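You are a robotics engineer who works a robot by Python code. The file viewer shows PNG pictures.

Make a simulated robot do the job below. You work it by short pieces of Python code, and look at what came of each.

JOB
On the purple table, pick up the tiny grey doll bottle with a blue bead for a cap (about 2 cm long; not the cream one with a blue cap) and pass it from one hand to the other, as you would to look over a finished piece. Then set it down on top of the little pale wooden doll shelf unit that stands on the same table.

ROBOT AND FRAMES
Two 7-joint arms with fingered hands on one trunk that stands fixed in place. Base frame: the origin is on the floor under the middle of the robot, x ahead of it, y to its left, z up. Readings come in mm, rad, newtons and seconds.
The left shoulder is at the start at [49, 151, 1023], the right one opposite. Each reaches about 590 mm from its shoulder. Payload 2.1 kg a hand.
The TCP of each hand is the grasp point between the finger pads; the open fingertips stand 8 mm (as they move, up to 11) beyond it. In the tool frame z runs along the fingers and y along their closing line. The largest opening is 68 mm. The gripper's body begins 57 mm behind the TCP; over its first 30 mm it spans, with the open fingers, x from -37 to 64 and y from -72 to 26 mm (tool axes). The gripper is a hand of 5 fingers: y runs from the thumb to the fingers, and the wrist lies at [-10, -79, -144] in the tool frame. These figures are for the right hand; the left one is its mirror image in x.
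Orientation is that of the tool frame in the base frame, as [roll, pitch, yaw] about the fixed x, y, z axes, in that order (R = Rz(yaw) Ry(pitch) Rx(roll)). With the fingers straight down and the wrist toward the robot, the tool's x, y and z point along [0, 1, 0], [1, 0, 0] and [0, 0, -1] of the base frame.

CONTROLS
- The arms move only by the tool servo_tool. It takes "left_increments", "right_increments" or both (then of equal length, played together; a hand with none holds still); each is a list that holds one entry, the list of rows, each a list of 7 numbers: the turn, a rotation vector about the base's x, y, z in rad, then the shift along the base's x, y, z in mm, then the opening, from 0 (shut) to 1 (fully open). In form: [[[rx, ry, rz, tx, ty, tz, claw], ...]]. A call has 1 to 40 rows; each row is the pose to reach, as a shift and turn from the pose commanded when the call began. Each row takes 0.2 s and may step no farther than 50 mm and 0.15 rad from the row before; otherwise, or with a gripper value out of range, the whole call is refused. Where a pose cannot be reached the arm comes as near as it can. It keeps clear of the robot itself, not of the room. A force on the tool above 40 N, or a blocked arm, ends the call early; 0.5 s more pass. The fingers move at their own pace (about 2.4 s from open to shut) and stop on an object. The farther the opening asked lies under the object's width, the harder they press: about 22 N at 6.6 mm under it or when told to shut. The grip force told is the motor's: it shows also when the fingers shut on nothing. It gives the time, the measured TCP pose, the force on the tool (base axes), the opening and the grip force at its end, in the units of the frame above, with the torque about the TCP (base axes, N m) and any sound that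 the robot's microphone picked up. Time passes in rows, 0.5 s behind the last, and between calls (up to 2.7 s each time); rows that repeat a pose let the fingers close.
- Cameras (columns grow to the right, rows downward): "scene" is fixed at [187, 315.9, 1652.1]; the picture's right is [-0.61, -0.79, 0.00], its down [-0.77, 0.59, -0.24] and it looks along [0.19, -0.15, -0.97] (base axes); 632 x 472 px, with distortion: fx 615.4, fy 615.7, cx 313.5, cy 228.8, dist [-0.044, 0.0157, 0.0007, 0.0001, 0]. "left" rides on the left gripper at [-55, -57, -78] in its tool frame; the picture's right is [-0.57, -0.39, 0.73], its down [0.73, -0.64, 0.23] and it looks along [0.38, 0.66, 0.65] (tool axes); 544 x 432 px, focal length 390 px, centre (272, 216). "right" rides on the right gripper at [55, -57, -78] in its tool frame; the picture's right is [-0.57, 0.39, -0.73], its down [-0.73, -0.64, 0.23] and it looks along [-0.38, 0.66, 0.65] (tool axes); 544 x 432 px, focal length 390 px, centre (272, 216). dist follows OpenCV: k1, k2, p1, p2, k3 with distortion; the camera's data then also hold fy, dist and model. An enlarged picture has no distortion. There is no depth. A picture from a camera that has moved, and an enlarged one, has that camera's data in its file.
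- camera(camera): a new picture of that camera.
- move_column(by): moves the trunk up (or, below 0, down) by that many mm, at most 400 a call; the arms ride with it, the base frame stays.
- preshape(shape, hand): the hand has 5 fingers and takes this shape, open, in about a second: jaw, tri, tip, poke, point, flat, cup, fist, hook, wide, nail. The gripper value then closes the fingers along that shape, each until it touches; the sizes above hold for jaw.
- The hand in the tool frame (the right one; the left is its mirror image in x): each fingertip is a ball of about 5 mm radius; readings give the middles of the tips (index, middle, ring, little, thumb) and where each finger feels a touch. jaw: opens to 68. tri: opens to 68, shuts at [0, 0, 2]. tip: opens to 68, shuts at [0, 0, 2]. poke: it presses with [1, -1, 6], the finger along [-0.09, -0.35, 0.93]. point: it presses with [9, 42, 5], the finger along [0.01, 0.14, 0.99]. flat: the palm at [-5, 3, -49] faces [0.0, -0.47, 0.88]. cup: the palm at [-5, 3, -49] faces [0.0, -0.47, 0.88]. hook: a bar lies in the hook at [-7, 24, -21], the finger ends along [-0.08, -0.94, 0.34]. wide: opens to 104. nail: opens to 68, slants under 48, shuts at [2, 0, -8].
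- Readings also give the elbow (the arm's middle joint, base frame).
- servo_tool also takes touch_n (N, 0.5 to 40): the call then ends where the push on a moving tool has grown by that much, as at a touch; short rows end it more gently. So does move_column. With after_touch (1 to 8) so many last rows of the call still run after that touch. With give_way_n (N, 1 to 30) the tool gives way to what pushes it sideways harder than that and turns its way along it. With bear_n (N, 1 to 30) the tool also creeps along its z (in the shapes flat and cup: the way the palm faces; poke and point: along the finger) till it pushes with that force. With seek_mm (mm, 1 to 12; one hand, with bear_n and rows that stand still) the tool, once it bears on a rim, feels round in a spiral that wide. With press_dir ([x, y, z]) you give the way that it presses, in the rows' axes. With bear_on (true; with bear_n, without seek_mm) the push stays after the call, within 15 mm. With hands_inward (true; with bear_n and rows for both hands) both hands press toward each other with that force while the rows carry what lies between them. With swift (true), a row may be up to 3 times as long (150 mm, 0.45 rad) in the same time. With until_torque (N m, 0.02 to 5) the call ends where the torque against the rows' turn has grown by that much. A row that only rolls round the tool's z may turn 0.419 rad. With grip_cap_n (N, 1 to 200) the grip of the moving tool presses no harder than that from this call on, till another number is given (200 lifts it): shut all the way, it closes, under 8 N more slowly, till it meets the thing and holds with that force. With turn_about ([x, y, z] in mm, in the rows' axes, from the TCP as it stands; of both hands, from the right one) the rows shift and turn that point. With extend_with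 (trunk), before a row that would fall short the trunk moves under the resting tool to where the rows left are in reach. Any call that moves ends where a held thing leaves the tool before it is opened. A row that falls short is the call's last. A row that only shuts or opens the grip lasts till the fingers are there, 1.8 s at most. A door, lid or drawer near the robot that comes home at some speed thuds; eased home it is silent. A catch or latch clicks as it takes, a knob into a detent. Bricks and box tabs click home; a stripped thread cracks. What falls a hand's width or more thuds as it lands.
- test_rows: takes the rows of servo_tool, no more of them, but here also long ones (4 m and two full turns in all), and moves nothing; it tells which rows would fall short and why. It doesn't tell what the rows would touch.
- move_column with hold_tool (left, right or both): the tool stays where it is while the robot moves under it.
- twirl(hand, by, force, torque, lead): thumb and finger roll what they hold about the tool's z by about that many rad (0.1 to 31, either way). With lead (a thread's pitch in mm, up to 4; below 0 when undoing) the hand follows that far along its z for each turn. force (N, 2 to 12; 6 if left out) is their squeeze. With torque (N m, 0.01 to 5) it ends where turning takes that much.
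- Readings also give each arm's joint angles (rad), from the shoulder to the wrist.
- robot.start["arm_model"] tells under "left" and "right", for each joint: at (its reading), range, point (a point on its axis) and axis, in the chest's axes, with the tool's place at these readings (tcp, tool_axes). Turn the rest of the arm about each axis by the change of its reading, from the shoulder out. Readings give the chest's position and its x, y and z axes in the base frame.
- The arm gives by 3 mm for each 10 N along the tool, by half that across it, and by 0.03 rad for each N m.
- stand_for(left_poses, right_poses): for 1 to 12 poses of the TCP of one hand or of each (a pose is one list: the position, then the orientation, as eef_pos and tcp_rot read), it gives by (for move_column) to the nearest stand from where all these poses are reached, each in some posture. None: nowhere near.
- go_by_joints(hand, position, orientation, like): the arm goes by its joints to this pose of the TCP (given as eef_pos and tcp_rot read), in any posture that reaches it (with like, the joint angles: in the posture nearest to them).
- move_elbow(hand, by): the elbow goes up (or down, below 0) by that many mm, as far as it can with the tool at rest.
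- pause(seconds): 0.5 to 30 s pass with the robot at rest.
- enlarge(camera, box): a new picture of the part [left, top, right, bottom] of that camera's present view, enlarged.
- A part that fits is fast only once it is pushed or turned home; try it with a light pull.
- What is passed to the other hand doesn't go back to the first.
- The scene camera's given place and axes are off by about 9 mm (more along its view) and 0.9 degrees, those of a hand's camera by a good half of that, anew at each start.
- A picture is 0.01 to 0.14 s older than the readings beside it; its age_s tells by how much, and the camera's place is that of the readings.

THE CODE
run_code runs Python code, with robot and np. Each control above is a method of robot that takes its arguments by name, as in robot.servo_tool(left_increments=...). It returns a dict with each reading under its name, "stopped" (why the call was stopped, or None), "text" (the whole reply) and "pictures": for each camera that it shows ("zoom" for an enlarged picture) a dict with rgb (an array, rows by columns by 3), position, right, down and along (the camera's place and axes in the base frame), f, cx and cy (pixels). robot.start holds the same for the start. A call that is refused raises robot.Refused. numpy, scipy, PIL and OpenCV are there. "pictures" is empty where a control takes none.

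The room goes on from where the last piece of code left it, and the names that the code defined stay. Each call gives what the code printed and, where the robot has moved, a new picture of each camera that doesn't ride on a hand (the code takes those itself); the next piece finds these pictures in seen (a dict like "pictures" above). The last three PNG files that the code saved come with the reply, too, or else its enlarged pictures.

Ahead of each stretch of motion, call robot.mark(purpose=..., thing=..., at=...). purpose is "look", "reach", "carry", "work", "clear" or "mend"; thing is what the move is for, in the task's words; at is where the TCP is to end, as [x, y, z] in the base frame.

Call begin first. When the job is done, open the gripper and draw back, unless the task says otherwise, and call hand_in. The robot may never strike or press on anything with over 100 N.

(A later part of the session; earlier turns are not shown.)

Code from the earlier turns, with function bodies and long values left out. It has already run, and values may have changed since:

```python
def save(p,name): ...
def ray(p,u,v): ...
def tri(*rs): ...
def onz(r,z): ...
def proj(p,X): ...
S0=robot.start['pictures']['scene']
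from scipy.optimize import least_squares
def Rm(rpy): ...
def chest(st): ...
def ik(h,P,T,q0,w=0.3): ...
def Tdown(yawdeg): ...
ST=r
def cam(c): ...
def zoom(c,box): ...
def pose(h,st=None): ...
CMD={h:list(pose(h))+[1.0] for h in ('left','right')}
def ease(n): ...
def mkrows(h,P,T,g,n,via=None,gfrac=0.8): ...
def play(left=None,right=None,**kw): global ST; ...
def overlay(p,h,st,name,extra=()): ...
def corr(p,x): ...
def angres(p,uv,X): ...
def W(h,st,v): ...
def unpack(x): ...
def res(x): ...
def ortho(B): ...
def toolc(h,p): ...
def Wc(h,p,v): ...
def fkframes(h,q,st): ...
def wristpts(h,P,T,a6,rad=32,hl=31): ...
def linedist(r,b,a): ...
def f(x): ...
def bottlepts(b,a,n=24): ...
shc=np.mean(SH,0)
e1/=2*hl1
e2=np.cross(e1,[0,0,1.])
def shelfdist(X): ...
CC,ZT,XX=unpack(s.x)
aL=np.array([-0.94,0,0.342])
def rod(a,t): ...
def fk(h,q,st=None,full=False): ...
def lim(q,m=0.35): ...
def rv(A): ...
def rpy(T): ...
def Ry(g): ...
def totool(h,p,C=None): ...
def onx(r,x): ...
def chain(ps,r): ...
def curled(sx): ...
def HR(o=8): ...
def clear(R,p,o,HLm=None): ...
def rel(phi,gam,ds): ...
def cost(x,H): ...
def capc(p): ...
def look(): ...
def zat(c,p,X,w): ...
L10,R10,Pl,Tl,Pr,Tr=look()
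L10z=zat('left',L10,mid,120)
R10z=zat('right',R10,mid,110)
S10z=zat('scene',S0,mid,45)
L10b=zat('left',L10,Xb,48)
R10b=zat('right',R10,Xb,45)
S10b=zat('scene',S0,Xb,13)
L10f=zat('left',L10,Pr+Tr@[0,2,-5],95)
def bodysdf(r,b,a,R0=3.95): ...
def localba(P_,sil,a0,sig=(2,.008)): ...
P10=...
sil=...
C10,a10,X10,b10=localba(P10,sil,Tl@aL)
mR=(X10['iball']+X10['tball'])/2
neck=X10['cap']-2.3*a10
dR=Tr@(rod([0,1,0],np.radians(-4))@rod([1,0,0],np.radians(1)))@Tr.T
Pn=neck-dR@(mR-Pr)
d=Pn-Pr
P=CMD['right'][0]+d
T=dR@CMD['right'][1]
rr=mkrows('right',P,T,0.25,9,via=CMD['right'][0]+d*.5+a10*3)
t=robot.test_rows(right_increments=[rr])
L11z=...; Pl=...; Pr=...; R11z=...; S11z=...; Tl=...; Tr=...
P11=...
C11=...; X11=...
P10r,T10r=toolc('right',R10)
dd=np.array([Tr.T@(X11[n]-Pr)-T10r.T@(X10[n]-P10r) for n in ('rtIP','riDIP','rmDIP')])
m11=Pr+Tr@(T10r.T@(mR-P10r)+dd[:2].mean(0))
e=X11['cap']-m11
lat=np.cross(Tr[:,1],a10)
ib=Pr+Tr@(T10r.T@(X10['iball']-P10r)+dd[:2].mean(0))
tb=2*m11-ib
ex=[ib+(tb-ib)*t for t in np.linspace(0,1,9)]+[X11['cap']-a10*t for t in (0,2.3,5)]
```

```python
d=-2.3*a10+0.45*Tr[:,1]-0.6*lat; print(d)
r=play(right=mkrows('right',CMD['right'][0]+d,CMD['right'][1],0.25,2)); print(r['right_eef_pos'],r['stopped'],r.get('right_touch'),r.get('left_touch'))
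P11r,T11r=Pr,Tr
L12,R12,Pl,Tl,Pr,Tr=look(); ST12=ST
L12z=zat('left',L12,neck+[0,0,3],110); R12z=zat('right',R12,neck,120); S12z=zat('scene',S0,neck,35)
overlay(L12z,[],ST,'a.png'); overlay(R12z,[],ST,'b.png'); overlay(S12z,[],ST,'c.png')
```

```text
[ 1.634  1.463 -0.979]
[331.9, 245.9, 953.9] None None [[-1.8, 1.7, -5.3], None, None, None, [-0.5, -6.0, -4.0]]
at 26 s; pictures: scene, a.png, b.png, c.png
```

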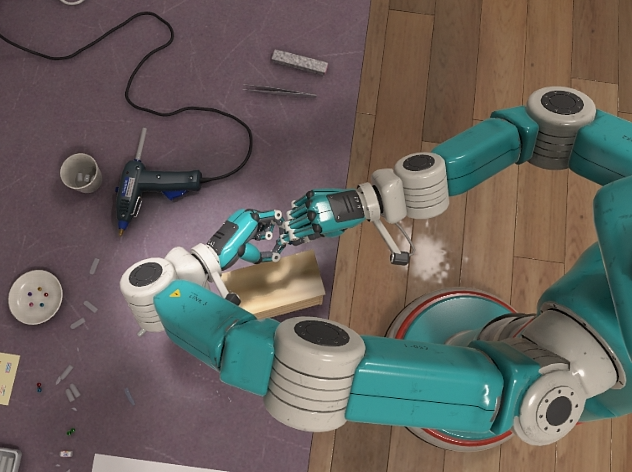

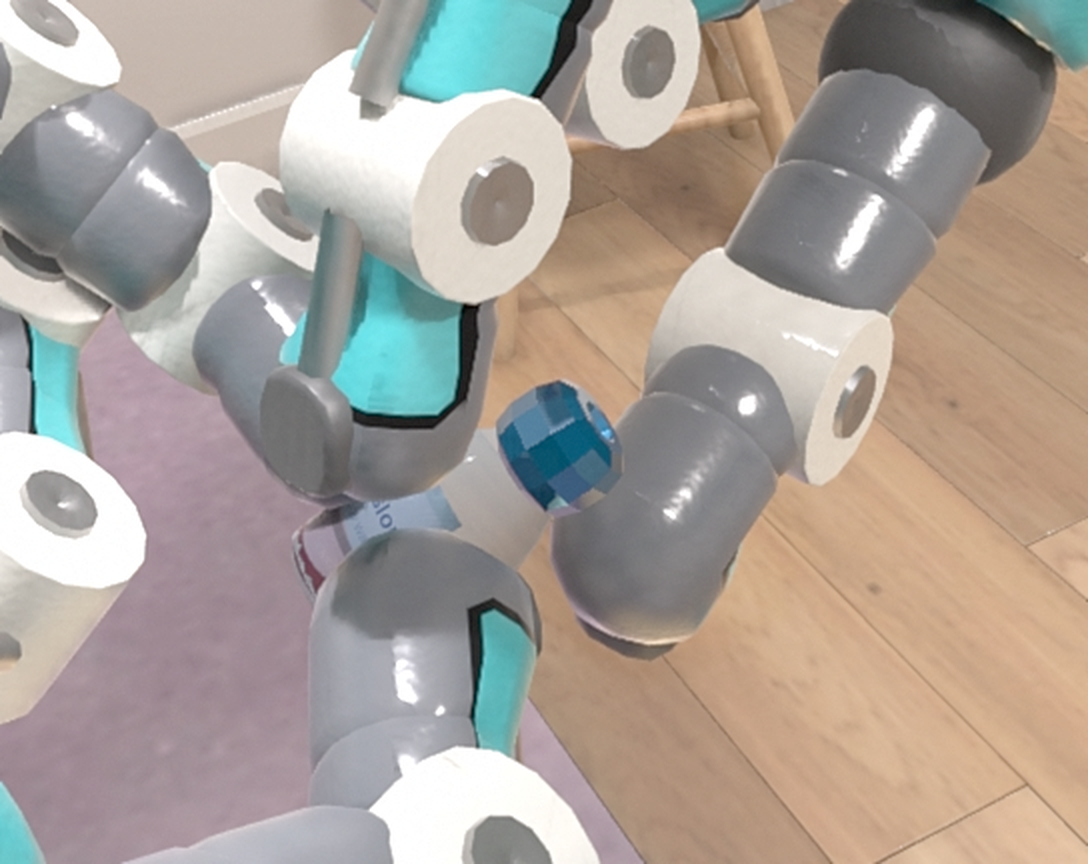

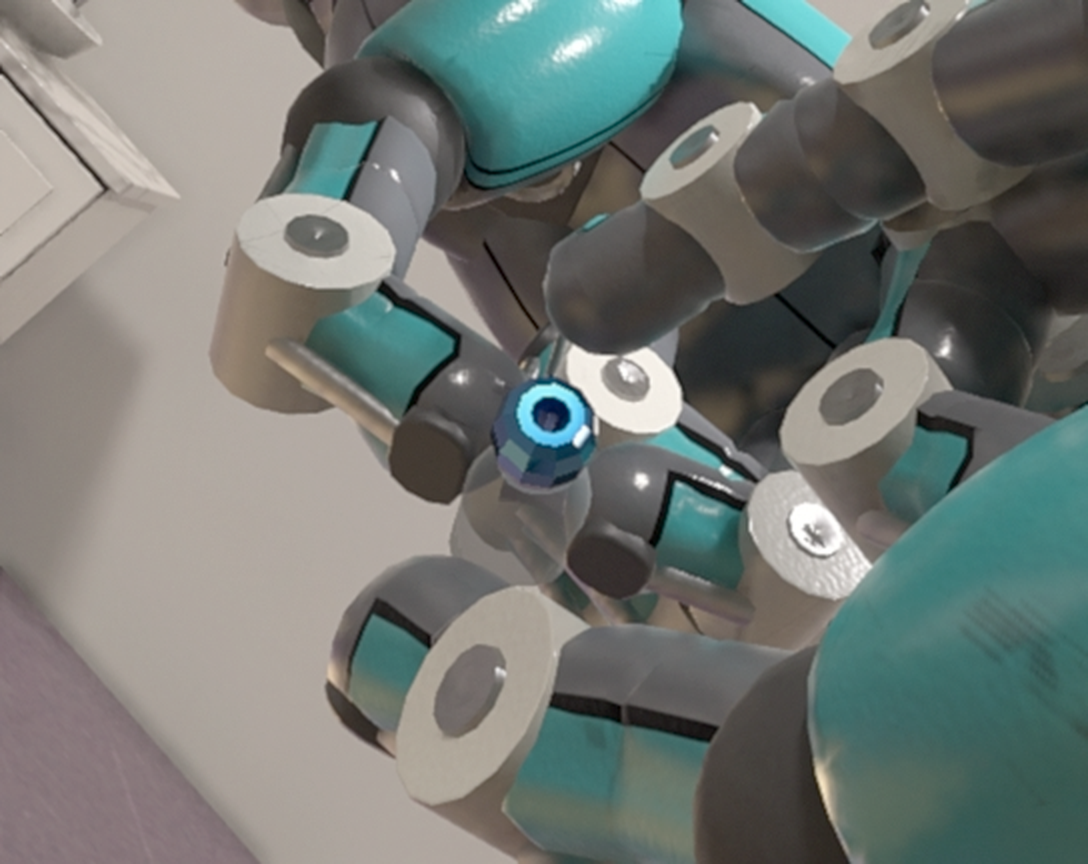

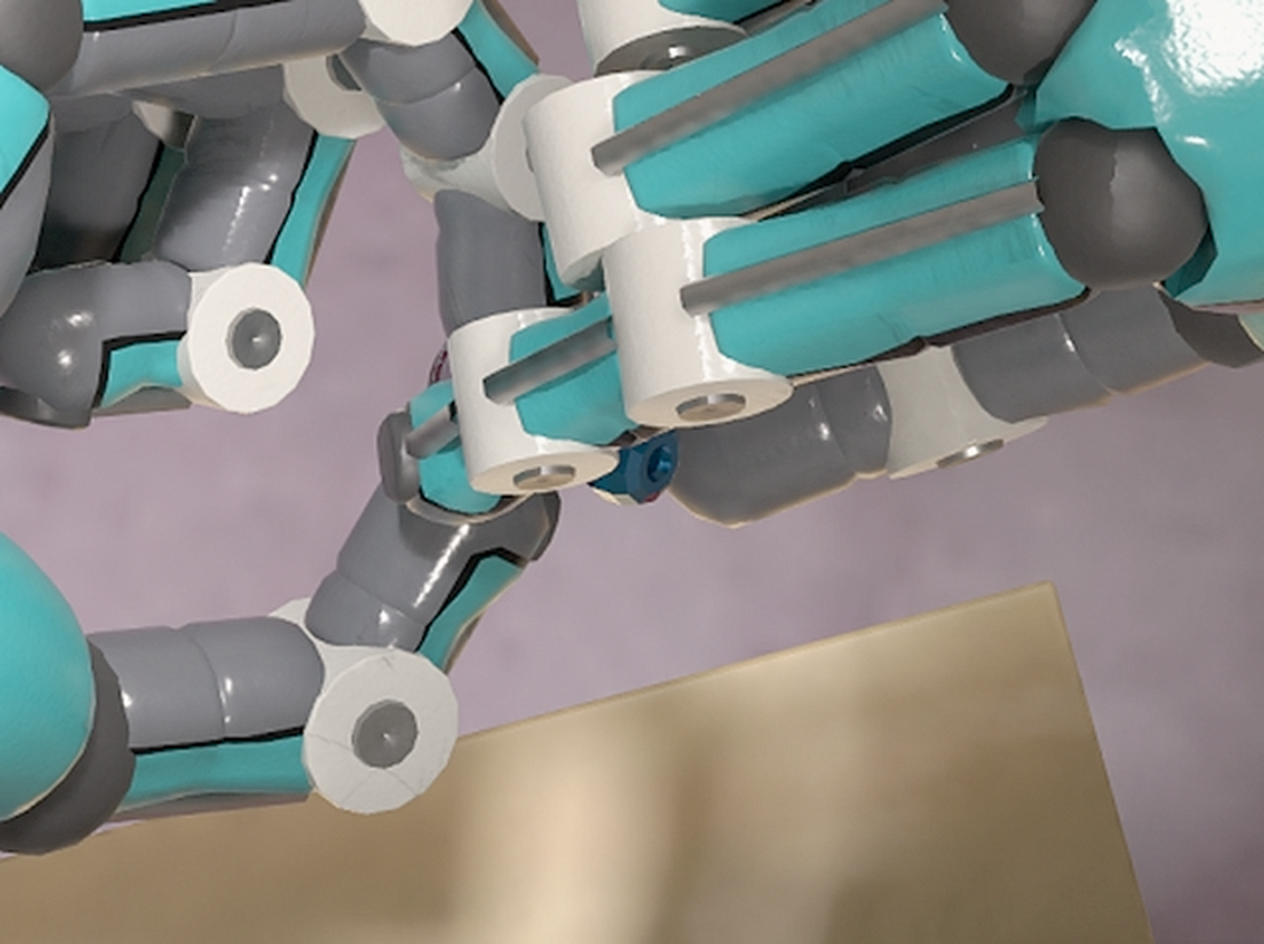

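```python
P12={'cap':[('l',L12z,(559,448)),('r',R12z,(544,435))],
'top':[('l',L12z,(598,421)),('r',R12z,(550,412)),('s',S12z,(660,463))],
'iDIP':[('l',L12z,(286,214)),('r',R12z,(814,529))],
'mDIP':[('l',L12z,(59,501)),('r',R12z,(626,377)),('s',S12z,(256,340))],
'tIP':[('r',R12z,(316,235)),('s',S12z,(387,733))],
'rtIP':[('l',L12z,(858,402)),('r',R12z,(469,690)),('s',S12z,(971,454))],
'riDIP':[('l',L12z,(501,202)),('r',R12z,(694,146)),('s',S12z,(546,477))],
'rmDIP':[('l',L12z,(650,62)),('r',R12z,(850,396))]}
C12,_,X12,_=localba(P12,[('l',L12z,(292,548)),('l',L12z,(304,588)),('r',R12z,(450,538)),('r',R12z,(464,488)),('r',R12z,(590,505))],a10)
dd=np.array([Tr.T@(X12[n]-Pr)-T10r.T@(X10[n]-P10r) for n in ('rtIP','riDIP','rmDIP')]); print(dd)
m12=Pr+Tr@(T10r.T@(mR-P10r)+dd[:2].mean(0))
e=X12['cap']-m12; ea,ec,el=e@a10,(e-(e@a10)*a10)@Tr[:,1],e@lat; print(ea,ec,el)
if 1.8<ea<3.6 and abs(ec)<.8 and abs(el)<.8:
    r=play(right=[[0,0,0,0,0,0,0.0]]*3,grip_cap_n=4); print(r['text'])
    L13,R13,Pl,Tl,Pr,Tr=look(); ST13=ST
    L13z=zat('left',L13,neck+[0,0,3],110); R13z=zat('right',R13,neck,90); S13z=zat('scene',S0,neck,35)
    overlay(L13z,[],ST,'a.png'); overlay(R13z,[],ST,'b.png'); overlay(S13z,[],ST,'c.png')
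```

```text
cost 3.8485541343364735 maxres 1.2035641316937966 [ 0.011  0.522  1.099 -0.001  0.002 -0.004  0.596 -0.545  0.611  0.
  0.004  0.003  0.228  0.624 -0.176 -0.     0.001 -0.001 -0.002 -0.029
 14.881  2.518]
sil [ 0.081 -0.144  0.08  -0.011  0.12 ]
[[ 1.056 -1.079 -1.203]
 [ 1.061 -1.078 -1.349]
 [ 1.119 -1.036 -1.301]]
2.2889720858645313 -0.1413871631014 0.814064157060718
at 26 s; pictures: none, as the robot has not moved
```

```python
r=play(right=[[0,0,0,0,0,0,0.0]]*3,grip_cap_n=4); print(r['text'])
L13,R13,Pl,Tl,Pr,Tr=look(); ST13=ST
L13z=zat('left',L13,neck+[0,0,3],110); R13z=zat('right',R13,neck,90); S13z=zat('scene',S0,neck,35)
overlay(L13z,[],ST,'a.png'); overlay(R13z,[],ST,'b.png'); overlay(S13z,[],ST,'c.png')
```

```text
time_s: 27.6
left_eef_pos: [338.1, 243.6, 944.8]
left_tcp_rot: [2.647, 0.815, 0.335]
left_wrist_force: [-0.7, 0.0, 1.2]
left_mean force: [-0.28, 0.24, 0.39]
left_torque: [0.03, 0.02, 0.03]
left_grip_width: 3.6
left_grip_force: 2.9
left_shape: nail
left_fingertips: [[-2.7, 5.0, -8.1], [5.8, -2.5, -35.3], [15.7, -3.8, -40.2], [23.7, -5.2, -43.8], [-1.4, -8.5, -7.9]]
left_touch: [[-0.8, 1.5, -4.7], -, -, -, [-1.3, -6.1, -4.7]]
left_joint angles: [-0.878, 2.314, 0.093, 1.002, 0.552, 1.751, 1.826]
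left_elbow: [186.8, 311.6, 1080.6]
right_eef_pos: [331.9, 245.8, 954.0]
right_tcp_rot: [2.206, -0.015, 2.811]
right_wrist_force: [0.7, -0.1, -0.6]
right_mean force: [0.17, -0.25, 0.31]
right_torque: [-0.01, 0.03, -0.01]
right_grip_width: 0.2
right_grip_force: 3.3
right_shape: tip
right_fingertips: [[1.3, 4.3, 3.1], [-6.3, -2.1, -34.5], [-15.6, -3.6, -39.4], [-24.4, -4.9, -44.0], [-0.6, -7.3, 2.8]]
right_touch: [[0.3, 0.8, 2.1], -, -, -, [-0.3, -5.1, 3.2]]
right_joint angles: [1.262, -0.068, -1.312, 1.548, -2.876, 0.351, -2.318]
right_elbow: [246.1, -108.6, 935.7]
right joints allow a turn about the tool's z of: [0.175, -1.396]
trunk travel left (down, up): [-264.0, 640.0]
chest position: [33.6, 2.8, 1023.9]
chest axes: [[0.9912, -0.0003, -0.1326], [0.0, 1.0, -0.0025], [0.1326, 0.0024, 0.9912]]
at 28 s; pictures: scene, a.png, b.png, c.png
```

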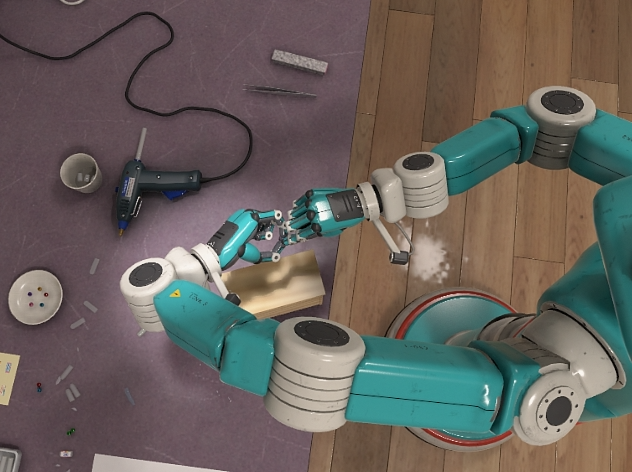

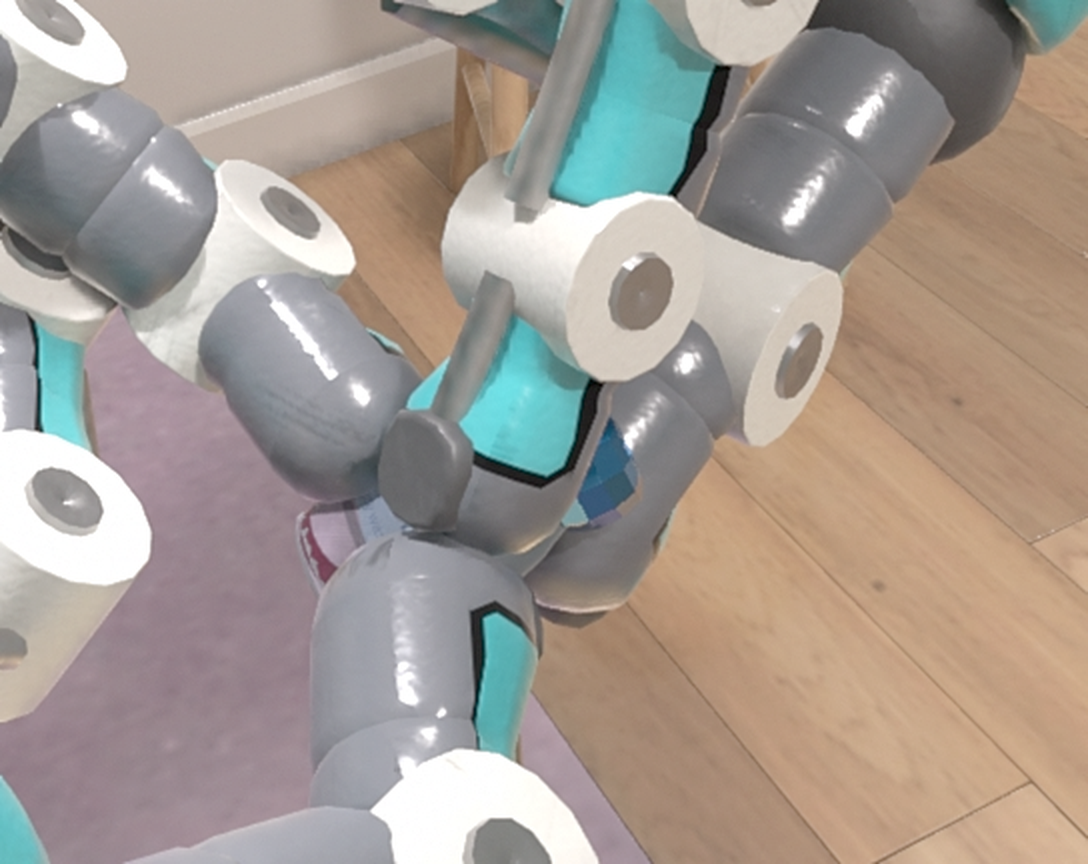

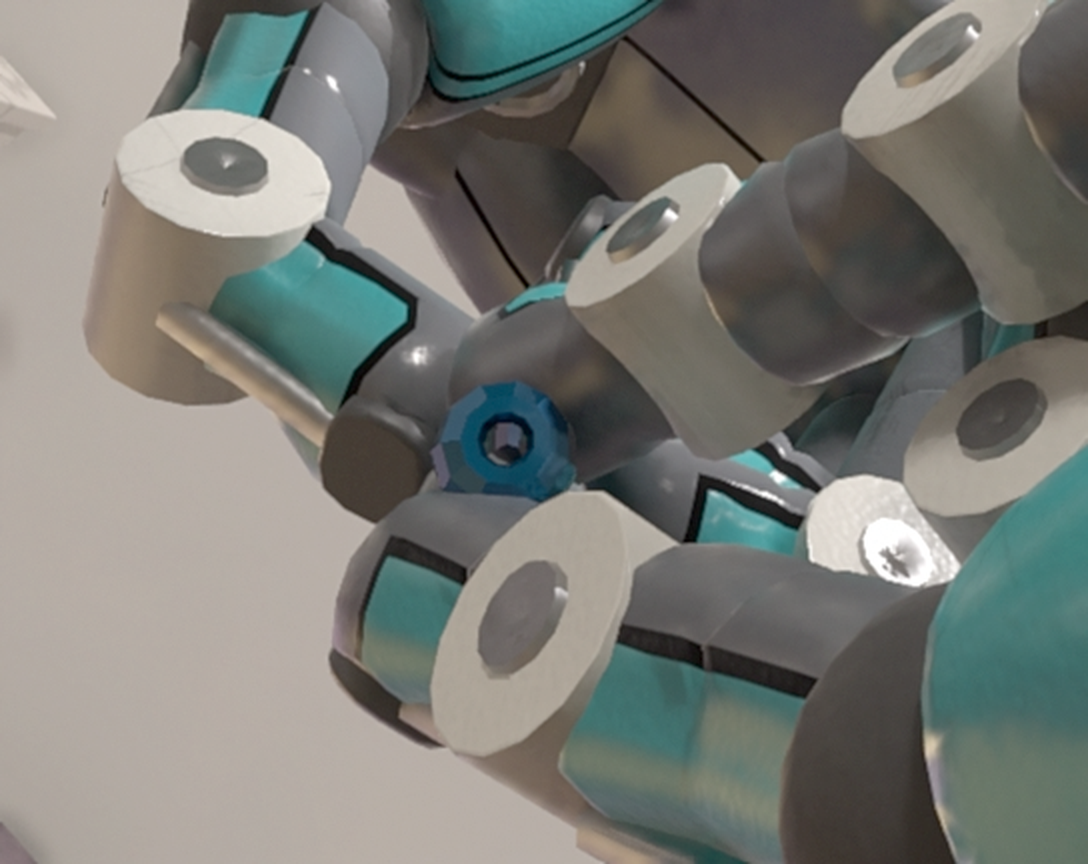

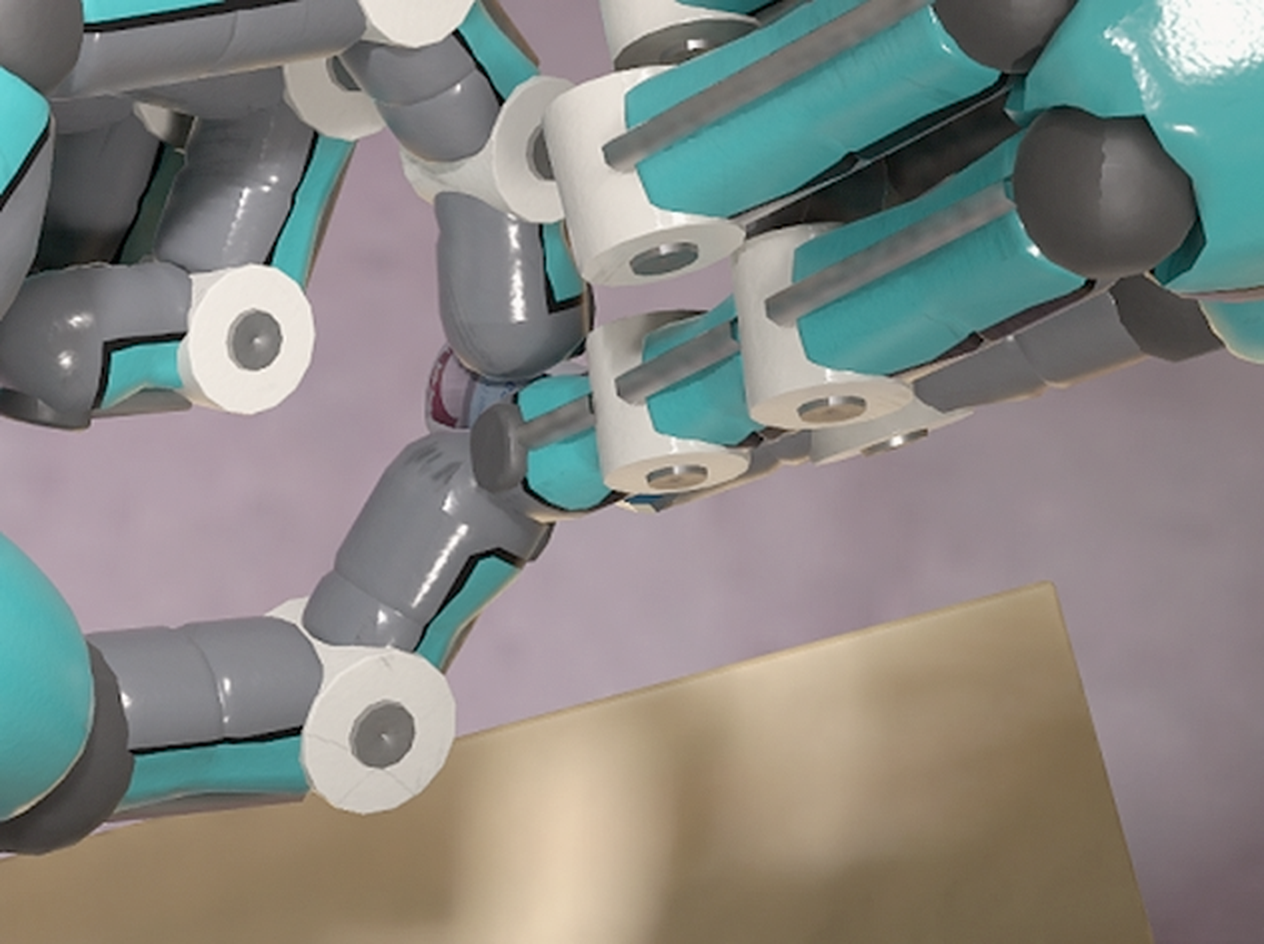

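```python
print(Tl)
def HLo(o): return dict(curled(-1),idx=chain([(-2.5,o,-7),(-3,o+9,-9),(-5.5,22+o*.5,-21),(-8,17,-51)],5.5),th=chain([(-1.3,-o-1,-7.5),(-2,-o-15,-13),(-4,-28,-35),(-4,-20,-60)],5.8),cam=chain([(-55,-57,-78),(0,-50,-100)],12))
Rrel=Tl.T@Tr; prel=np.array([-8.0,-3.2,0.5])-Rrel@np.array([0,-2,2.7])
for dL in ([12,0,-25],[18,-3,-22],[8,0,-28]):
    dL=np.array(dL,float); print(dL,Tl@dL,[clear(Rrel,prel-dL*t,6,HLo(15))[0] for t in (0,.2,.4,.6,.8,1)])
    rows=[[0,0,0,0,0,0,0.30]]+[[0,0,0,*[float(x) for x in Tl@dL*s_],0.30] for s_ in ease(5)]
    print(robot.test_rows(left_increments=[rows])['text'].split('\n')[0], ik('left',Pl+Tl@dL,Tl,np.array(ST['left_joint angles'])))
```

```text
[[ 0.646  0.616 -0.45 ]
 [ 0.226 -0.718 -0.659]
 [-0.729  0.324 -0.603]]
[ 12.   0. -25.] [19.01  19.175  6.32 ] [(4.9, 'Ridx-Lth'), (7.3, 'Ridx-Lth'), (10.8, 'Ridx-Lth'), (15.1, 'Ridx-Lth'), (19.7, 'Ridx-Lth'), (24.6, 'Ridx-Lth')]
left hand would fall short: row 6 (row 6: joint 1, 6 at its end (1 is at the shoulder); short by 3.0 mm and 0.0 rad; another posture of the arm reaches the last pose; with extend_with the robot looks for a place from which the rows are in reach) (array([-1.122,  2.404,  0.065,  0.584,  0.774,  1.977,  1.909]), np.float64(6.529898668660741), np.float64(0.03000000000000025))
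[ 18.  -3. -22.] [19.685 20.707 -0.835] [(4.9, 'Ridx-Lth'), (8.4, 'Ridx-Lth'), (12.7, 'Ridx-Lth'), (17.4, 'Ridx-Lidx'), (21.8, 'Ridx-Lidx'), (26.5, 'Ridx-Lidx')]
left hand would fall short: row 6 (row 6: joint 1, 6 at its end (1 is at the shoulder); short by 6.0 mm and 0.0 rad; another posture of the arm reaches the last pose; with extend_with the robot looks for a place from which the rows are in reach) (array([-1.122,  2.416, -0.001,  0.61 ,  0.819,  1.971,  1.867]), np.float64(8.968898548074062), np.float64(0.03000000000000025))
[  8.   0. -28.] [17.777 20.248 11.046] [(4.9, 'Ridx-Lth'), (7.0, 'Ridx-Lth'), (10.5, 'Ridx-Lth'), (14.8, 'Ridx-Lth'), (19.6, 'Ridx-Lth'), (24.7, 'Ridx-Lth')]
every row is in reach (array([-1.122,  2.381,  0.145,  0.567,  0.708,  1.977,  1.944]), np.float64(5.634403172151911), np.float64(0.03000000000000025))
at 28 s; pictures: scene
```

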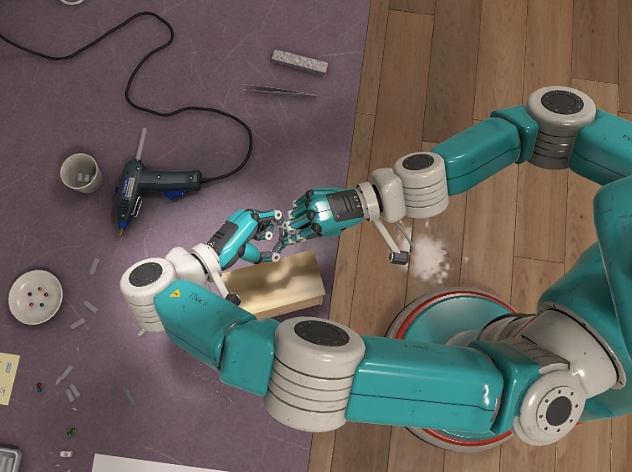

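```python
dL=np.array([12,0,-25.])
rows=[[0,0,0,0,0,0,0.30]]+[[0,0,float(0.2*s_),*[float(x) for x in Tl@dL*s_],0.30] for s_ in ease(5)]
t=robot.test_rows(left_increments=[rows]); print(t['text'])
if 'every row is in reach' in t['text']:
    robot.mark(purpose='clear',thing='tiny grey doll bottle, now in the right hand',at=[float(x) for x in Pl+Tl@dL])
    r=play(left=rows); print(r['text'])
    L14,R14,Pl,Tl,Pr,Tr=look(); ST14=ST
    L14z=zat('left',L14,neck,90); R14z=zat('right',R14,neck,90); S14z=zat('scene',S0,neck,30)
    overlay(L14z,[],ST,'a.png'); overlay(R14z,[],ST,'b.png'); overlay(S14z,[],ST,'c.png')
```

```text
every row is in reach
left fingertips at the last pose, as now bent (base frame): [[361.0, 264.0, 958.0], [370.0, 291.0, 966.0], [376.0, 300.0, 961.0], [381.0, 306.0, 957.0], [351.0, 273.0, 953.0]]
time_s: 29.8
left_eef_pos: [357.4, 263.2, 950.1]
left_tcp_rot: [2.643, 0.813, 0.526]
left_wrist_force: [-0.2, -0.6, 0.4]
left_torque: [0.0, -0.01, 0.03]
left_grip_width: 20.7
left_grip_force: 0.0
left_shape: nail
left_fingertips: [[-1.0, 14.3, -6.9], [5.5, -1.6, -30.9], [15.9, -4.5, -36.1], [23.8, -5.4, -40.4], [-1.2, -15.3, -8.4]]
left_joint angles: [-0.878, 2.269, 0.086, 0.935, 0.625, 1.672, 1.906]
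left_elbow: [181.2, 316.7, 1077.0]
right_eef_pos: [331.7, 245.8, 954.0]
right_tcp_rot: [2.206, -0.015, 2.811]
right_wrist_force: [-0.3, -0.1, -0.7]
right_torque: [-0.01, 0.01, -0.04]
right_grip_width: 0.2
right_grip_force: 3.4
right_shape: tip
right_fingertips: [[1.4, 3.2, 2.8], [-5.7, -2.8, -34.6], [-15.6, -3.8, -40.7], [-23.4, -3.8, -44.1], [-0.6, -7.3, 2.8]]
right_touch: [[1.6, 0.3, 1.8], -, -, -, [0.8, -5.1, 3.6]]
right_joint angles: [1.262, -0.068, -1.312, 1.548, -2.876, 0.351, -2.318]
right_elbow: [248.6, -110.9, 935.4]
left joints allow a turn about the tool's z of: [0.175, -1.222]
trunk travel left (down, up): [-264.0, 640.0]
chest position: [33.4, 3.0, 1024.0]
chest axes: [[0.9912, -0.0004, -0.1325], [0.0, 1.0, -0.0026], [0.1325, 0.0026, 0.9912]]
at 30 s; pictures: scene, a.png, b.png, c.png
```

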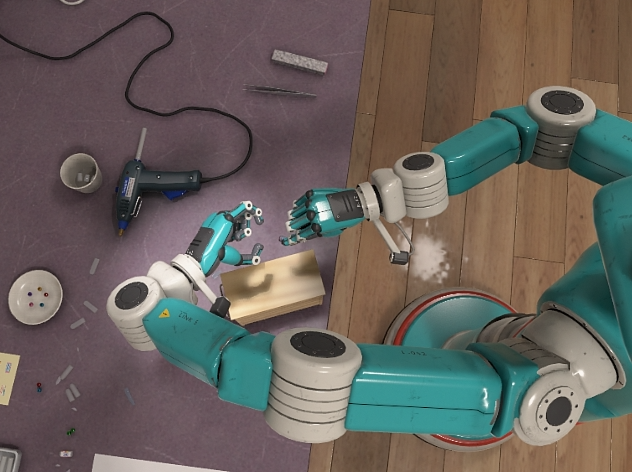

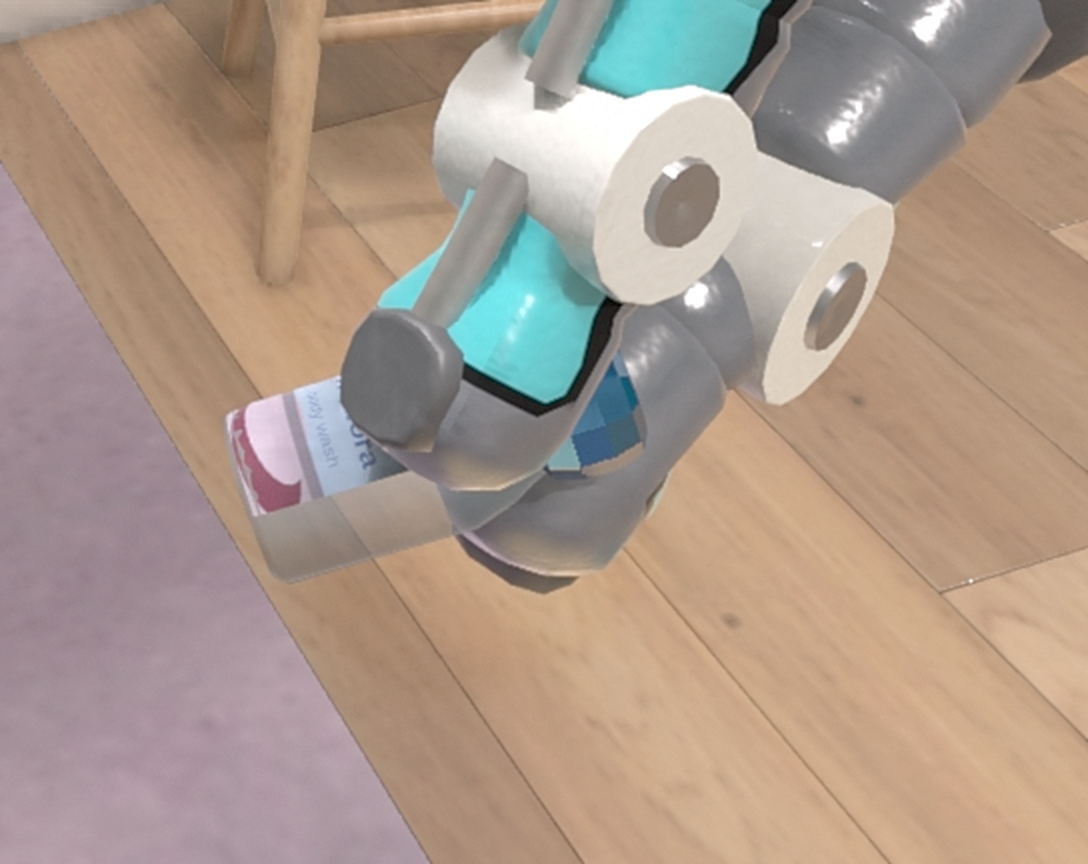

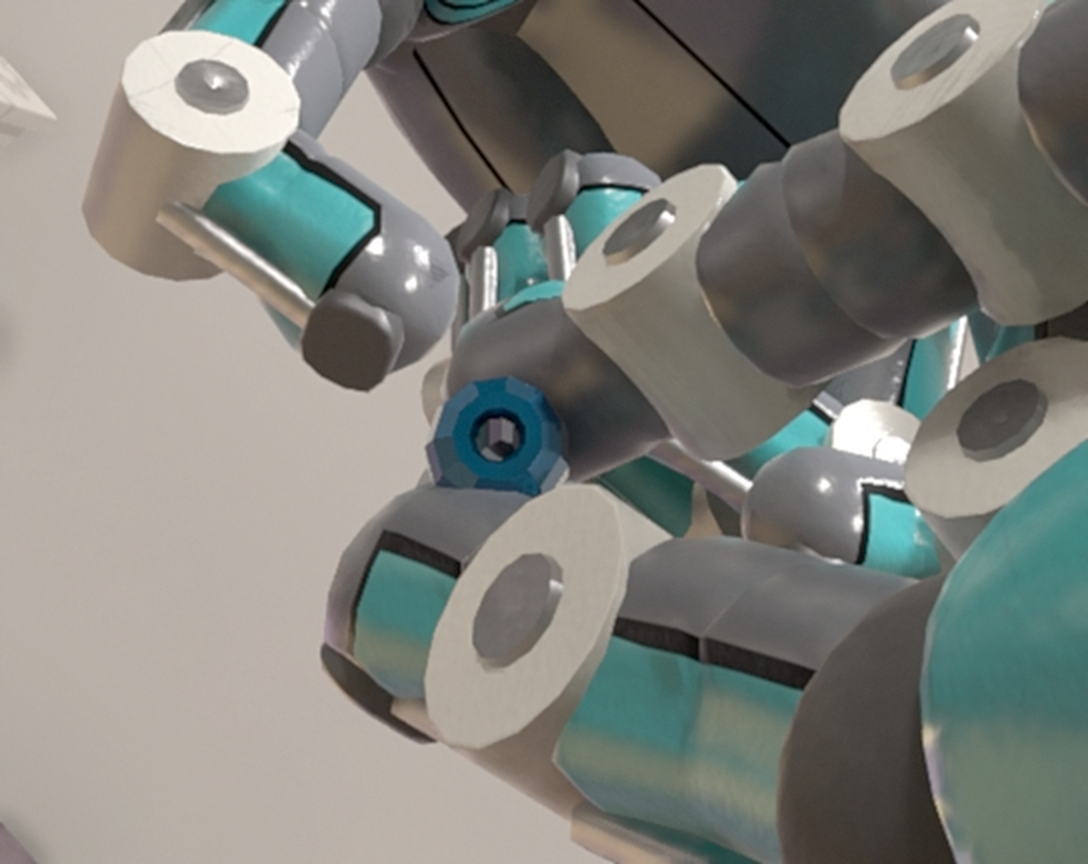

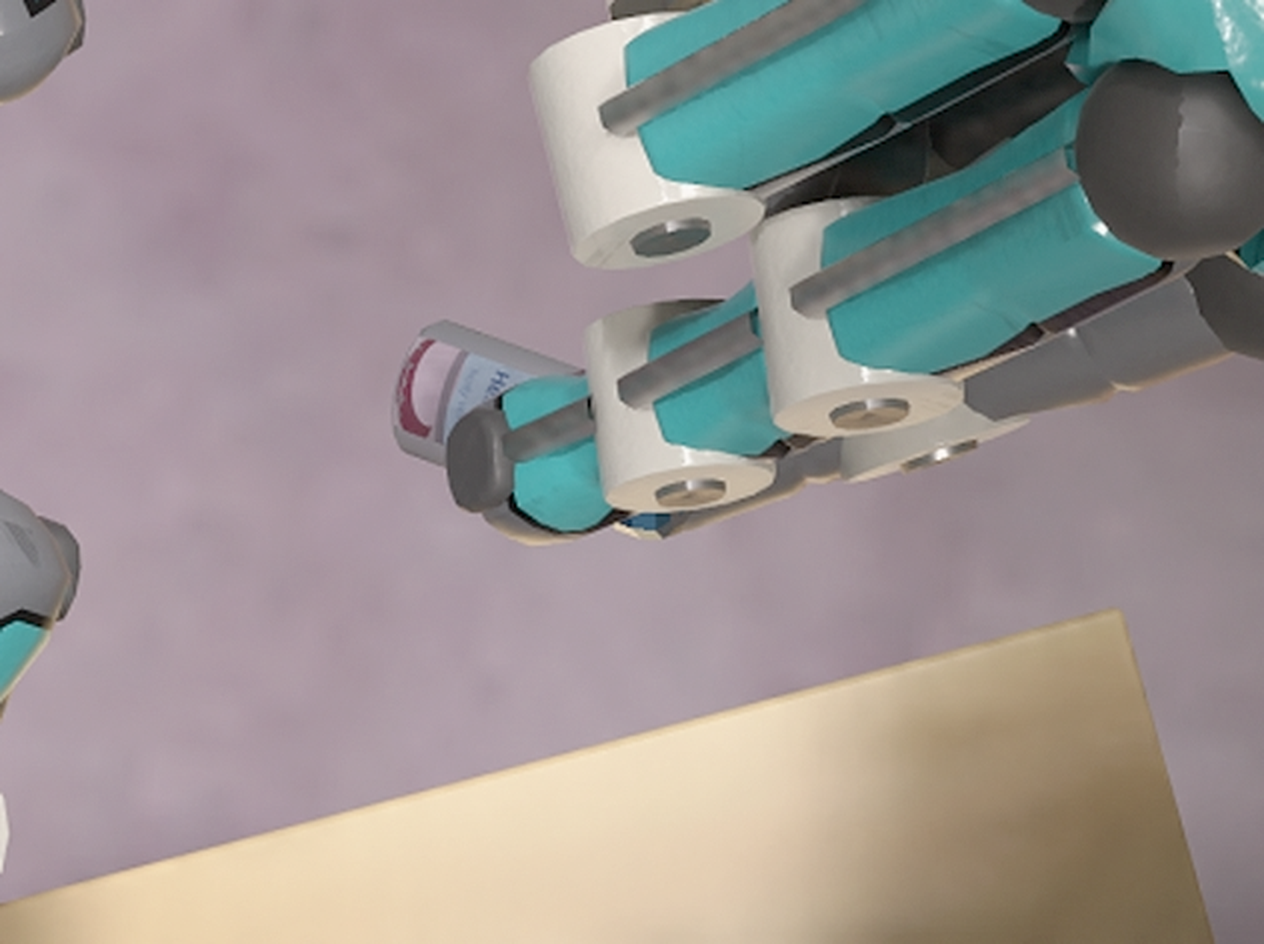

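```python
R14b=zat('right',R14,Pr+Tr@[2,-2.5,0],36); overlay(R14b,[],ST,'a.png')
L14b=zat('left',L14,neck-3*a10,45); overlay(L14b,[],ST,'b.png')
S14b=zat('scene',S0,neck-3*a10,12); overlay(S14b,[],ST,'c.png')
```

```text
at 30 s; pictures: a.png, b.png, c.png
```

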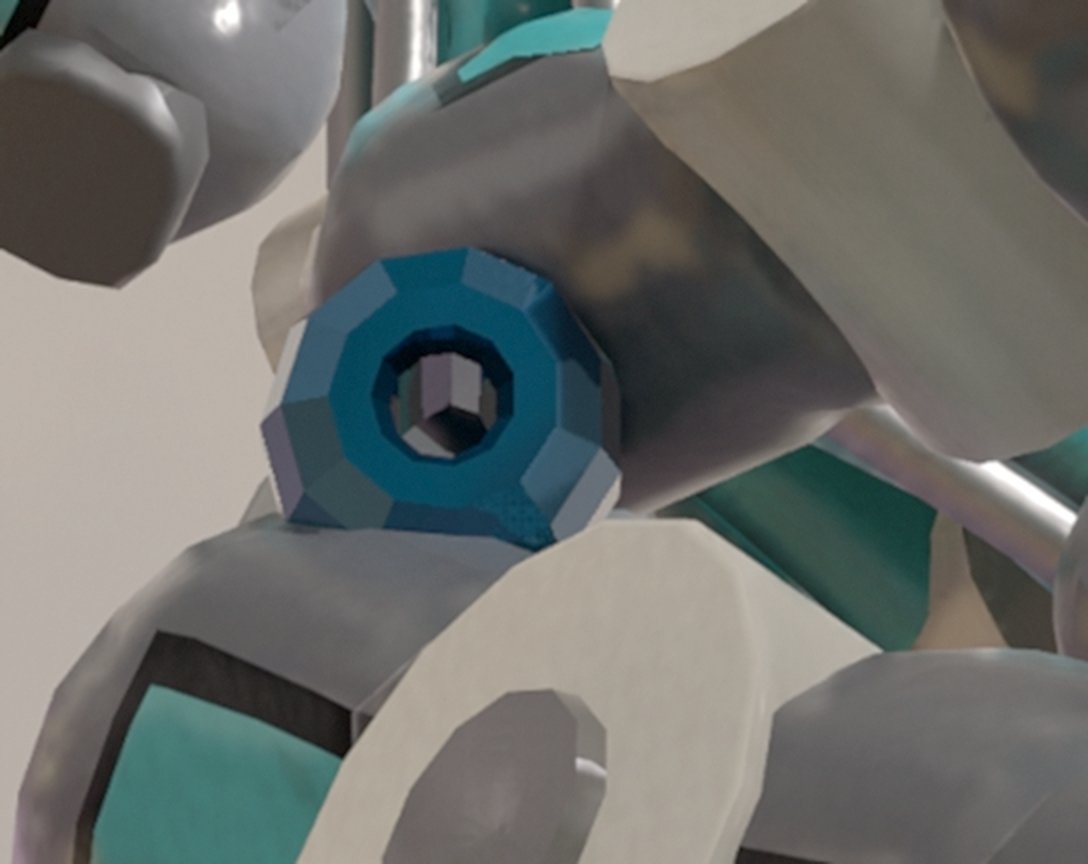

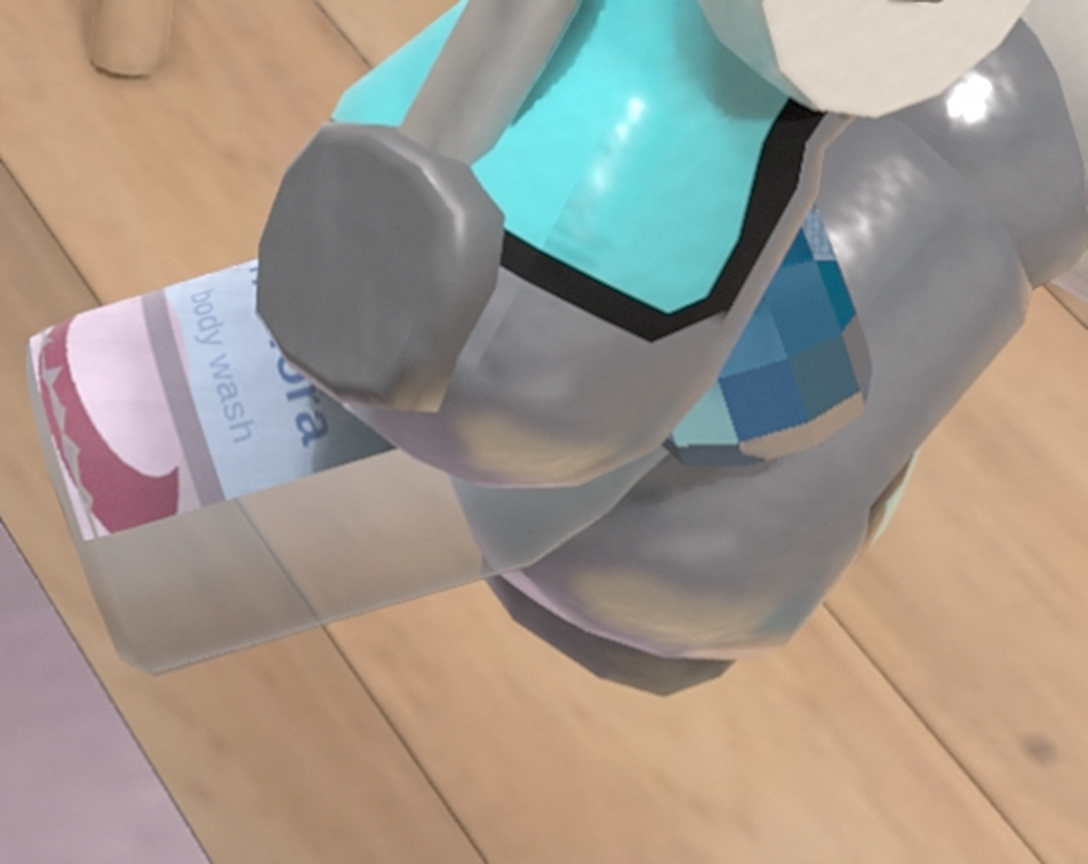

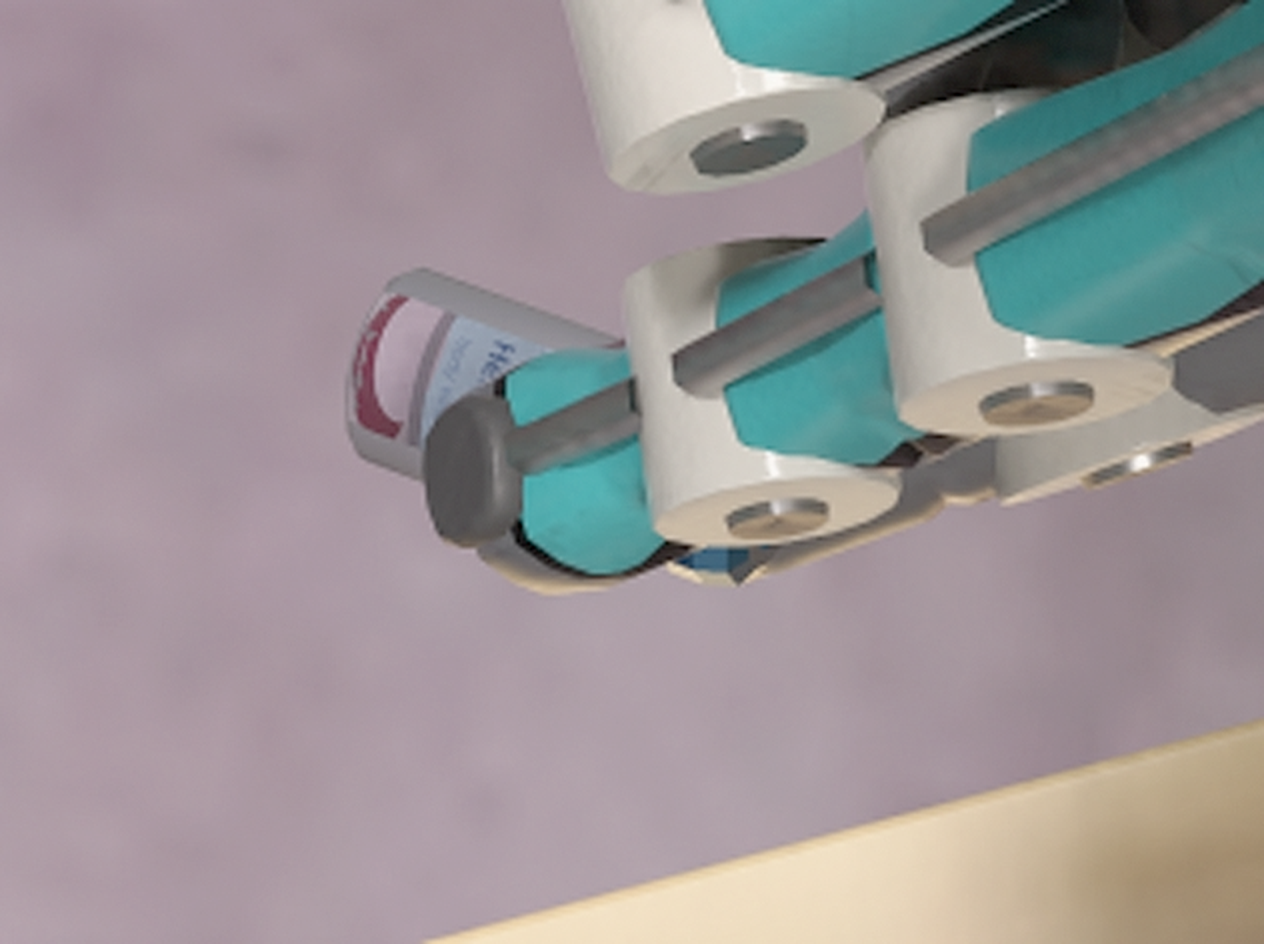

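```python
def ray2(k,p,uv): return ray(corr(p,CC[k]),uv[0]/2-.25,uv[1]/2-.25)
def plane(k,p,u,v):
    n=np.cross(ray2(k,p,u)[1],ray2(k,p,v)[1]); return n/np.linalg.norm(n)
N=np.array([plane('l',L14b,(110,537),(395,448)),plane('l',L14b,(160,673),(520,567)),plane('l',L14b,(75,315),(255,260)),plane('s',S14b,(425,268),(620,345))])
a_=np.linalg.svd(N)[2][-1]; a_*=np.sign(a_@a10); print('lines',Tr.T@a_,N@a_)
o,dc=ray2('r',R14b,(442,428)); _,dt=ray2('r',R14b,(444,394)); tr=(dt-dc)*105/2.5; a2=-dc*np.sqrt(1-tr@tr)+tr; print('bead',Tr.T@a2,N@a2)
P14={'cap':[('l',L14b,(735,322)),('r',R14b,(442,428))],'top':[('r',R14b,(444,394)),('l',L14b,(838,290))],
'rtIP':[('l',L14z,(840,308)),('r',R14z,(515,608)),('s',S14b,(1140,466))],
'riDIP':[('l',L14z,(685,205)),('r',R14z,(638,228)),('s',S14b,(780,522))]}
C14,a14,X14,b14=localba(P14,[('l',L14b,uv) for uv in ((160,673),(500,572),(75,315),(255,260),(27,360),(60,510),(115,650))]+[('s',S14b,uv) for uv in ((425,268),(600,337),(345,395),(365,325),(360,455),(418,478))],a2)
print('fit',Tr.T@a14,'cap',Tr.T@(X14['cap']-Pr),'base',Tr.T@(b14-Pr))
uR=Tr.T@(a14+a2); uR/=np.linalg.norm(uR); print(uR)
def Tup(u,yaw):
    w=np.array([10,79,144.]); f_=w-(w@u)*u; f_/=np.linalg.norm(f_)
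    a=np.radians(yaw); F=np.array([np.cos(a),np.sin(a),0]); Z=np.array([0,0,1.])
    return np.c_[F,np.cross(Z,F),Z]@np.c_[f_,np.cross(u,f_),u].T
bR=Tr.T@(b14-Pr); qR=np.array(ST['right_joint angles'])
for dl in (-25,-30,-35,-40):
  for yaw in (75,85,95):
    T=Tup(uR,yaw); Pp=shc+e1*dl+e2*3-T@bR
    q,e,m=ik('right',Pp,T,qR)
    t=robot.test_rows(right_increments=[mkrows('right',Pp,T,0.0,16)])
    print(dl,yaw,Pp+T@np.array([-10,-79,-144]),round(e,1),q,t['text'].split('\n')[0][:150])
```

```text
lines [ 0.666 -0.209 -0.716] [ 0.009 -0.    -0.008 -0.001]
bead [ 0.613 -0.284 -0.738] [-0.006 -0.017 -0.019 -0.07 ]
cost 5.846610434156908 maxres 1.1807080482220538 [ 0.454  1.696  1.435 -0.004  0.001  0.004  0.932 -0.604  0.576 -0.002
  0.001  0.001  0.056  0.36  -0.811 -0.001 -0.    -0.004  0.093 -0.026
 14.846  2.252]
sil [ 0.092 -0.118  0.004  0.076  0.014 -0.037  0.016 -0.07  -0.103 -0.067
  0.075 -0.032 -0.095]
fit [ 0.679 -0.226 -0.698] cap [ 1.737 -1.317  1.971] base [-8.35   2.042 12.333]
[ 0.647 -0.255 -0.719]
-25 75 [286.62  145.978 973.213] 0.0 [ 1.325 -0.371 -1.36   1.112 -2.306  0.999 -1.524] every row is in reach
-25 85 [306.708 142.88  973.213] 0.0 [ 1.467 -0.371 -1.508  0.988 -1.917  0.821 -1.786] every row is in reach
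-25 95 [327.029 143.317 973.213] 6.6 [ 1.517 -0.371 -1.57   0.899 -1.596  0.759 -2.132] every row is in reach
-30 75 [284.716 141.355 973.213] 0.0 [ 1.212 -0.371 -1.232  1.164 -2.432  1.093 -1.597] every row is in reach
-30 85 [304.803 138.257 973.213] 0.0 [ 1.284 -0.371 -1.257  1.046 -2.181  0.994 -1.862] every row is in reach
-30 95 [325.124 138.694 973.213] 2.3 [ 1.519 -0.371 -1.57   0.896 -1.586  0.77  -2.141] every row is in reach
-35 75 [282.811 136.732 973.213] 0.0 [ 1.133 -0.371 -1.151  1.213 -2.515  1.157 -1.648] every row is in reach
-35 85 [302.899 133.634 973.213] 0.0 [ 1.194 -0.371 -1.147  1.101 -2.297  1.077 -1.903] every row is in reach
-35 95 [323.219 134.071 973.213] 0.0 [ 1.373 -0.371 -1.329  0.926 -1.863  0.924 -2.158] every row is in reach
-40 75 [280.906 132.109 973.213] 0.0 [ 1.116 -0.35  -1.146  1.26  -2.526  1.179 -1.642] every row is in reach
-40 85 [300.994 129.011 973.213] 0.0 [ 1.184 -0.344 -1.153  1.153 -2.302  1.092 -1.883] every row is in reach
-40 95 [321.314 129.448 973.213] 0.0 [ 1.258 -0.371 -1.161  0.988 -2.055  1.038 -2.178] every row is in reach
at 30 s; pictures: scene
```

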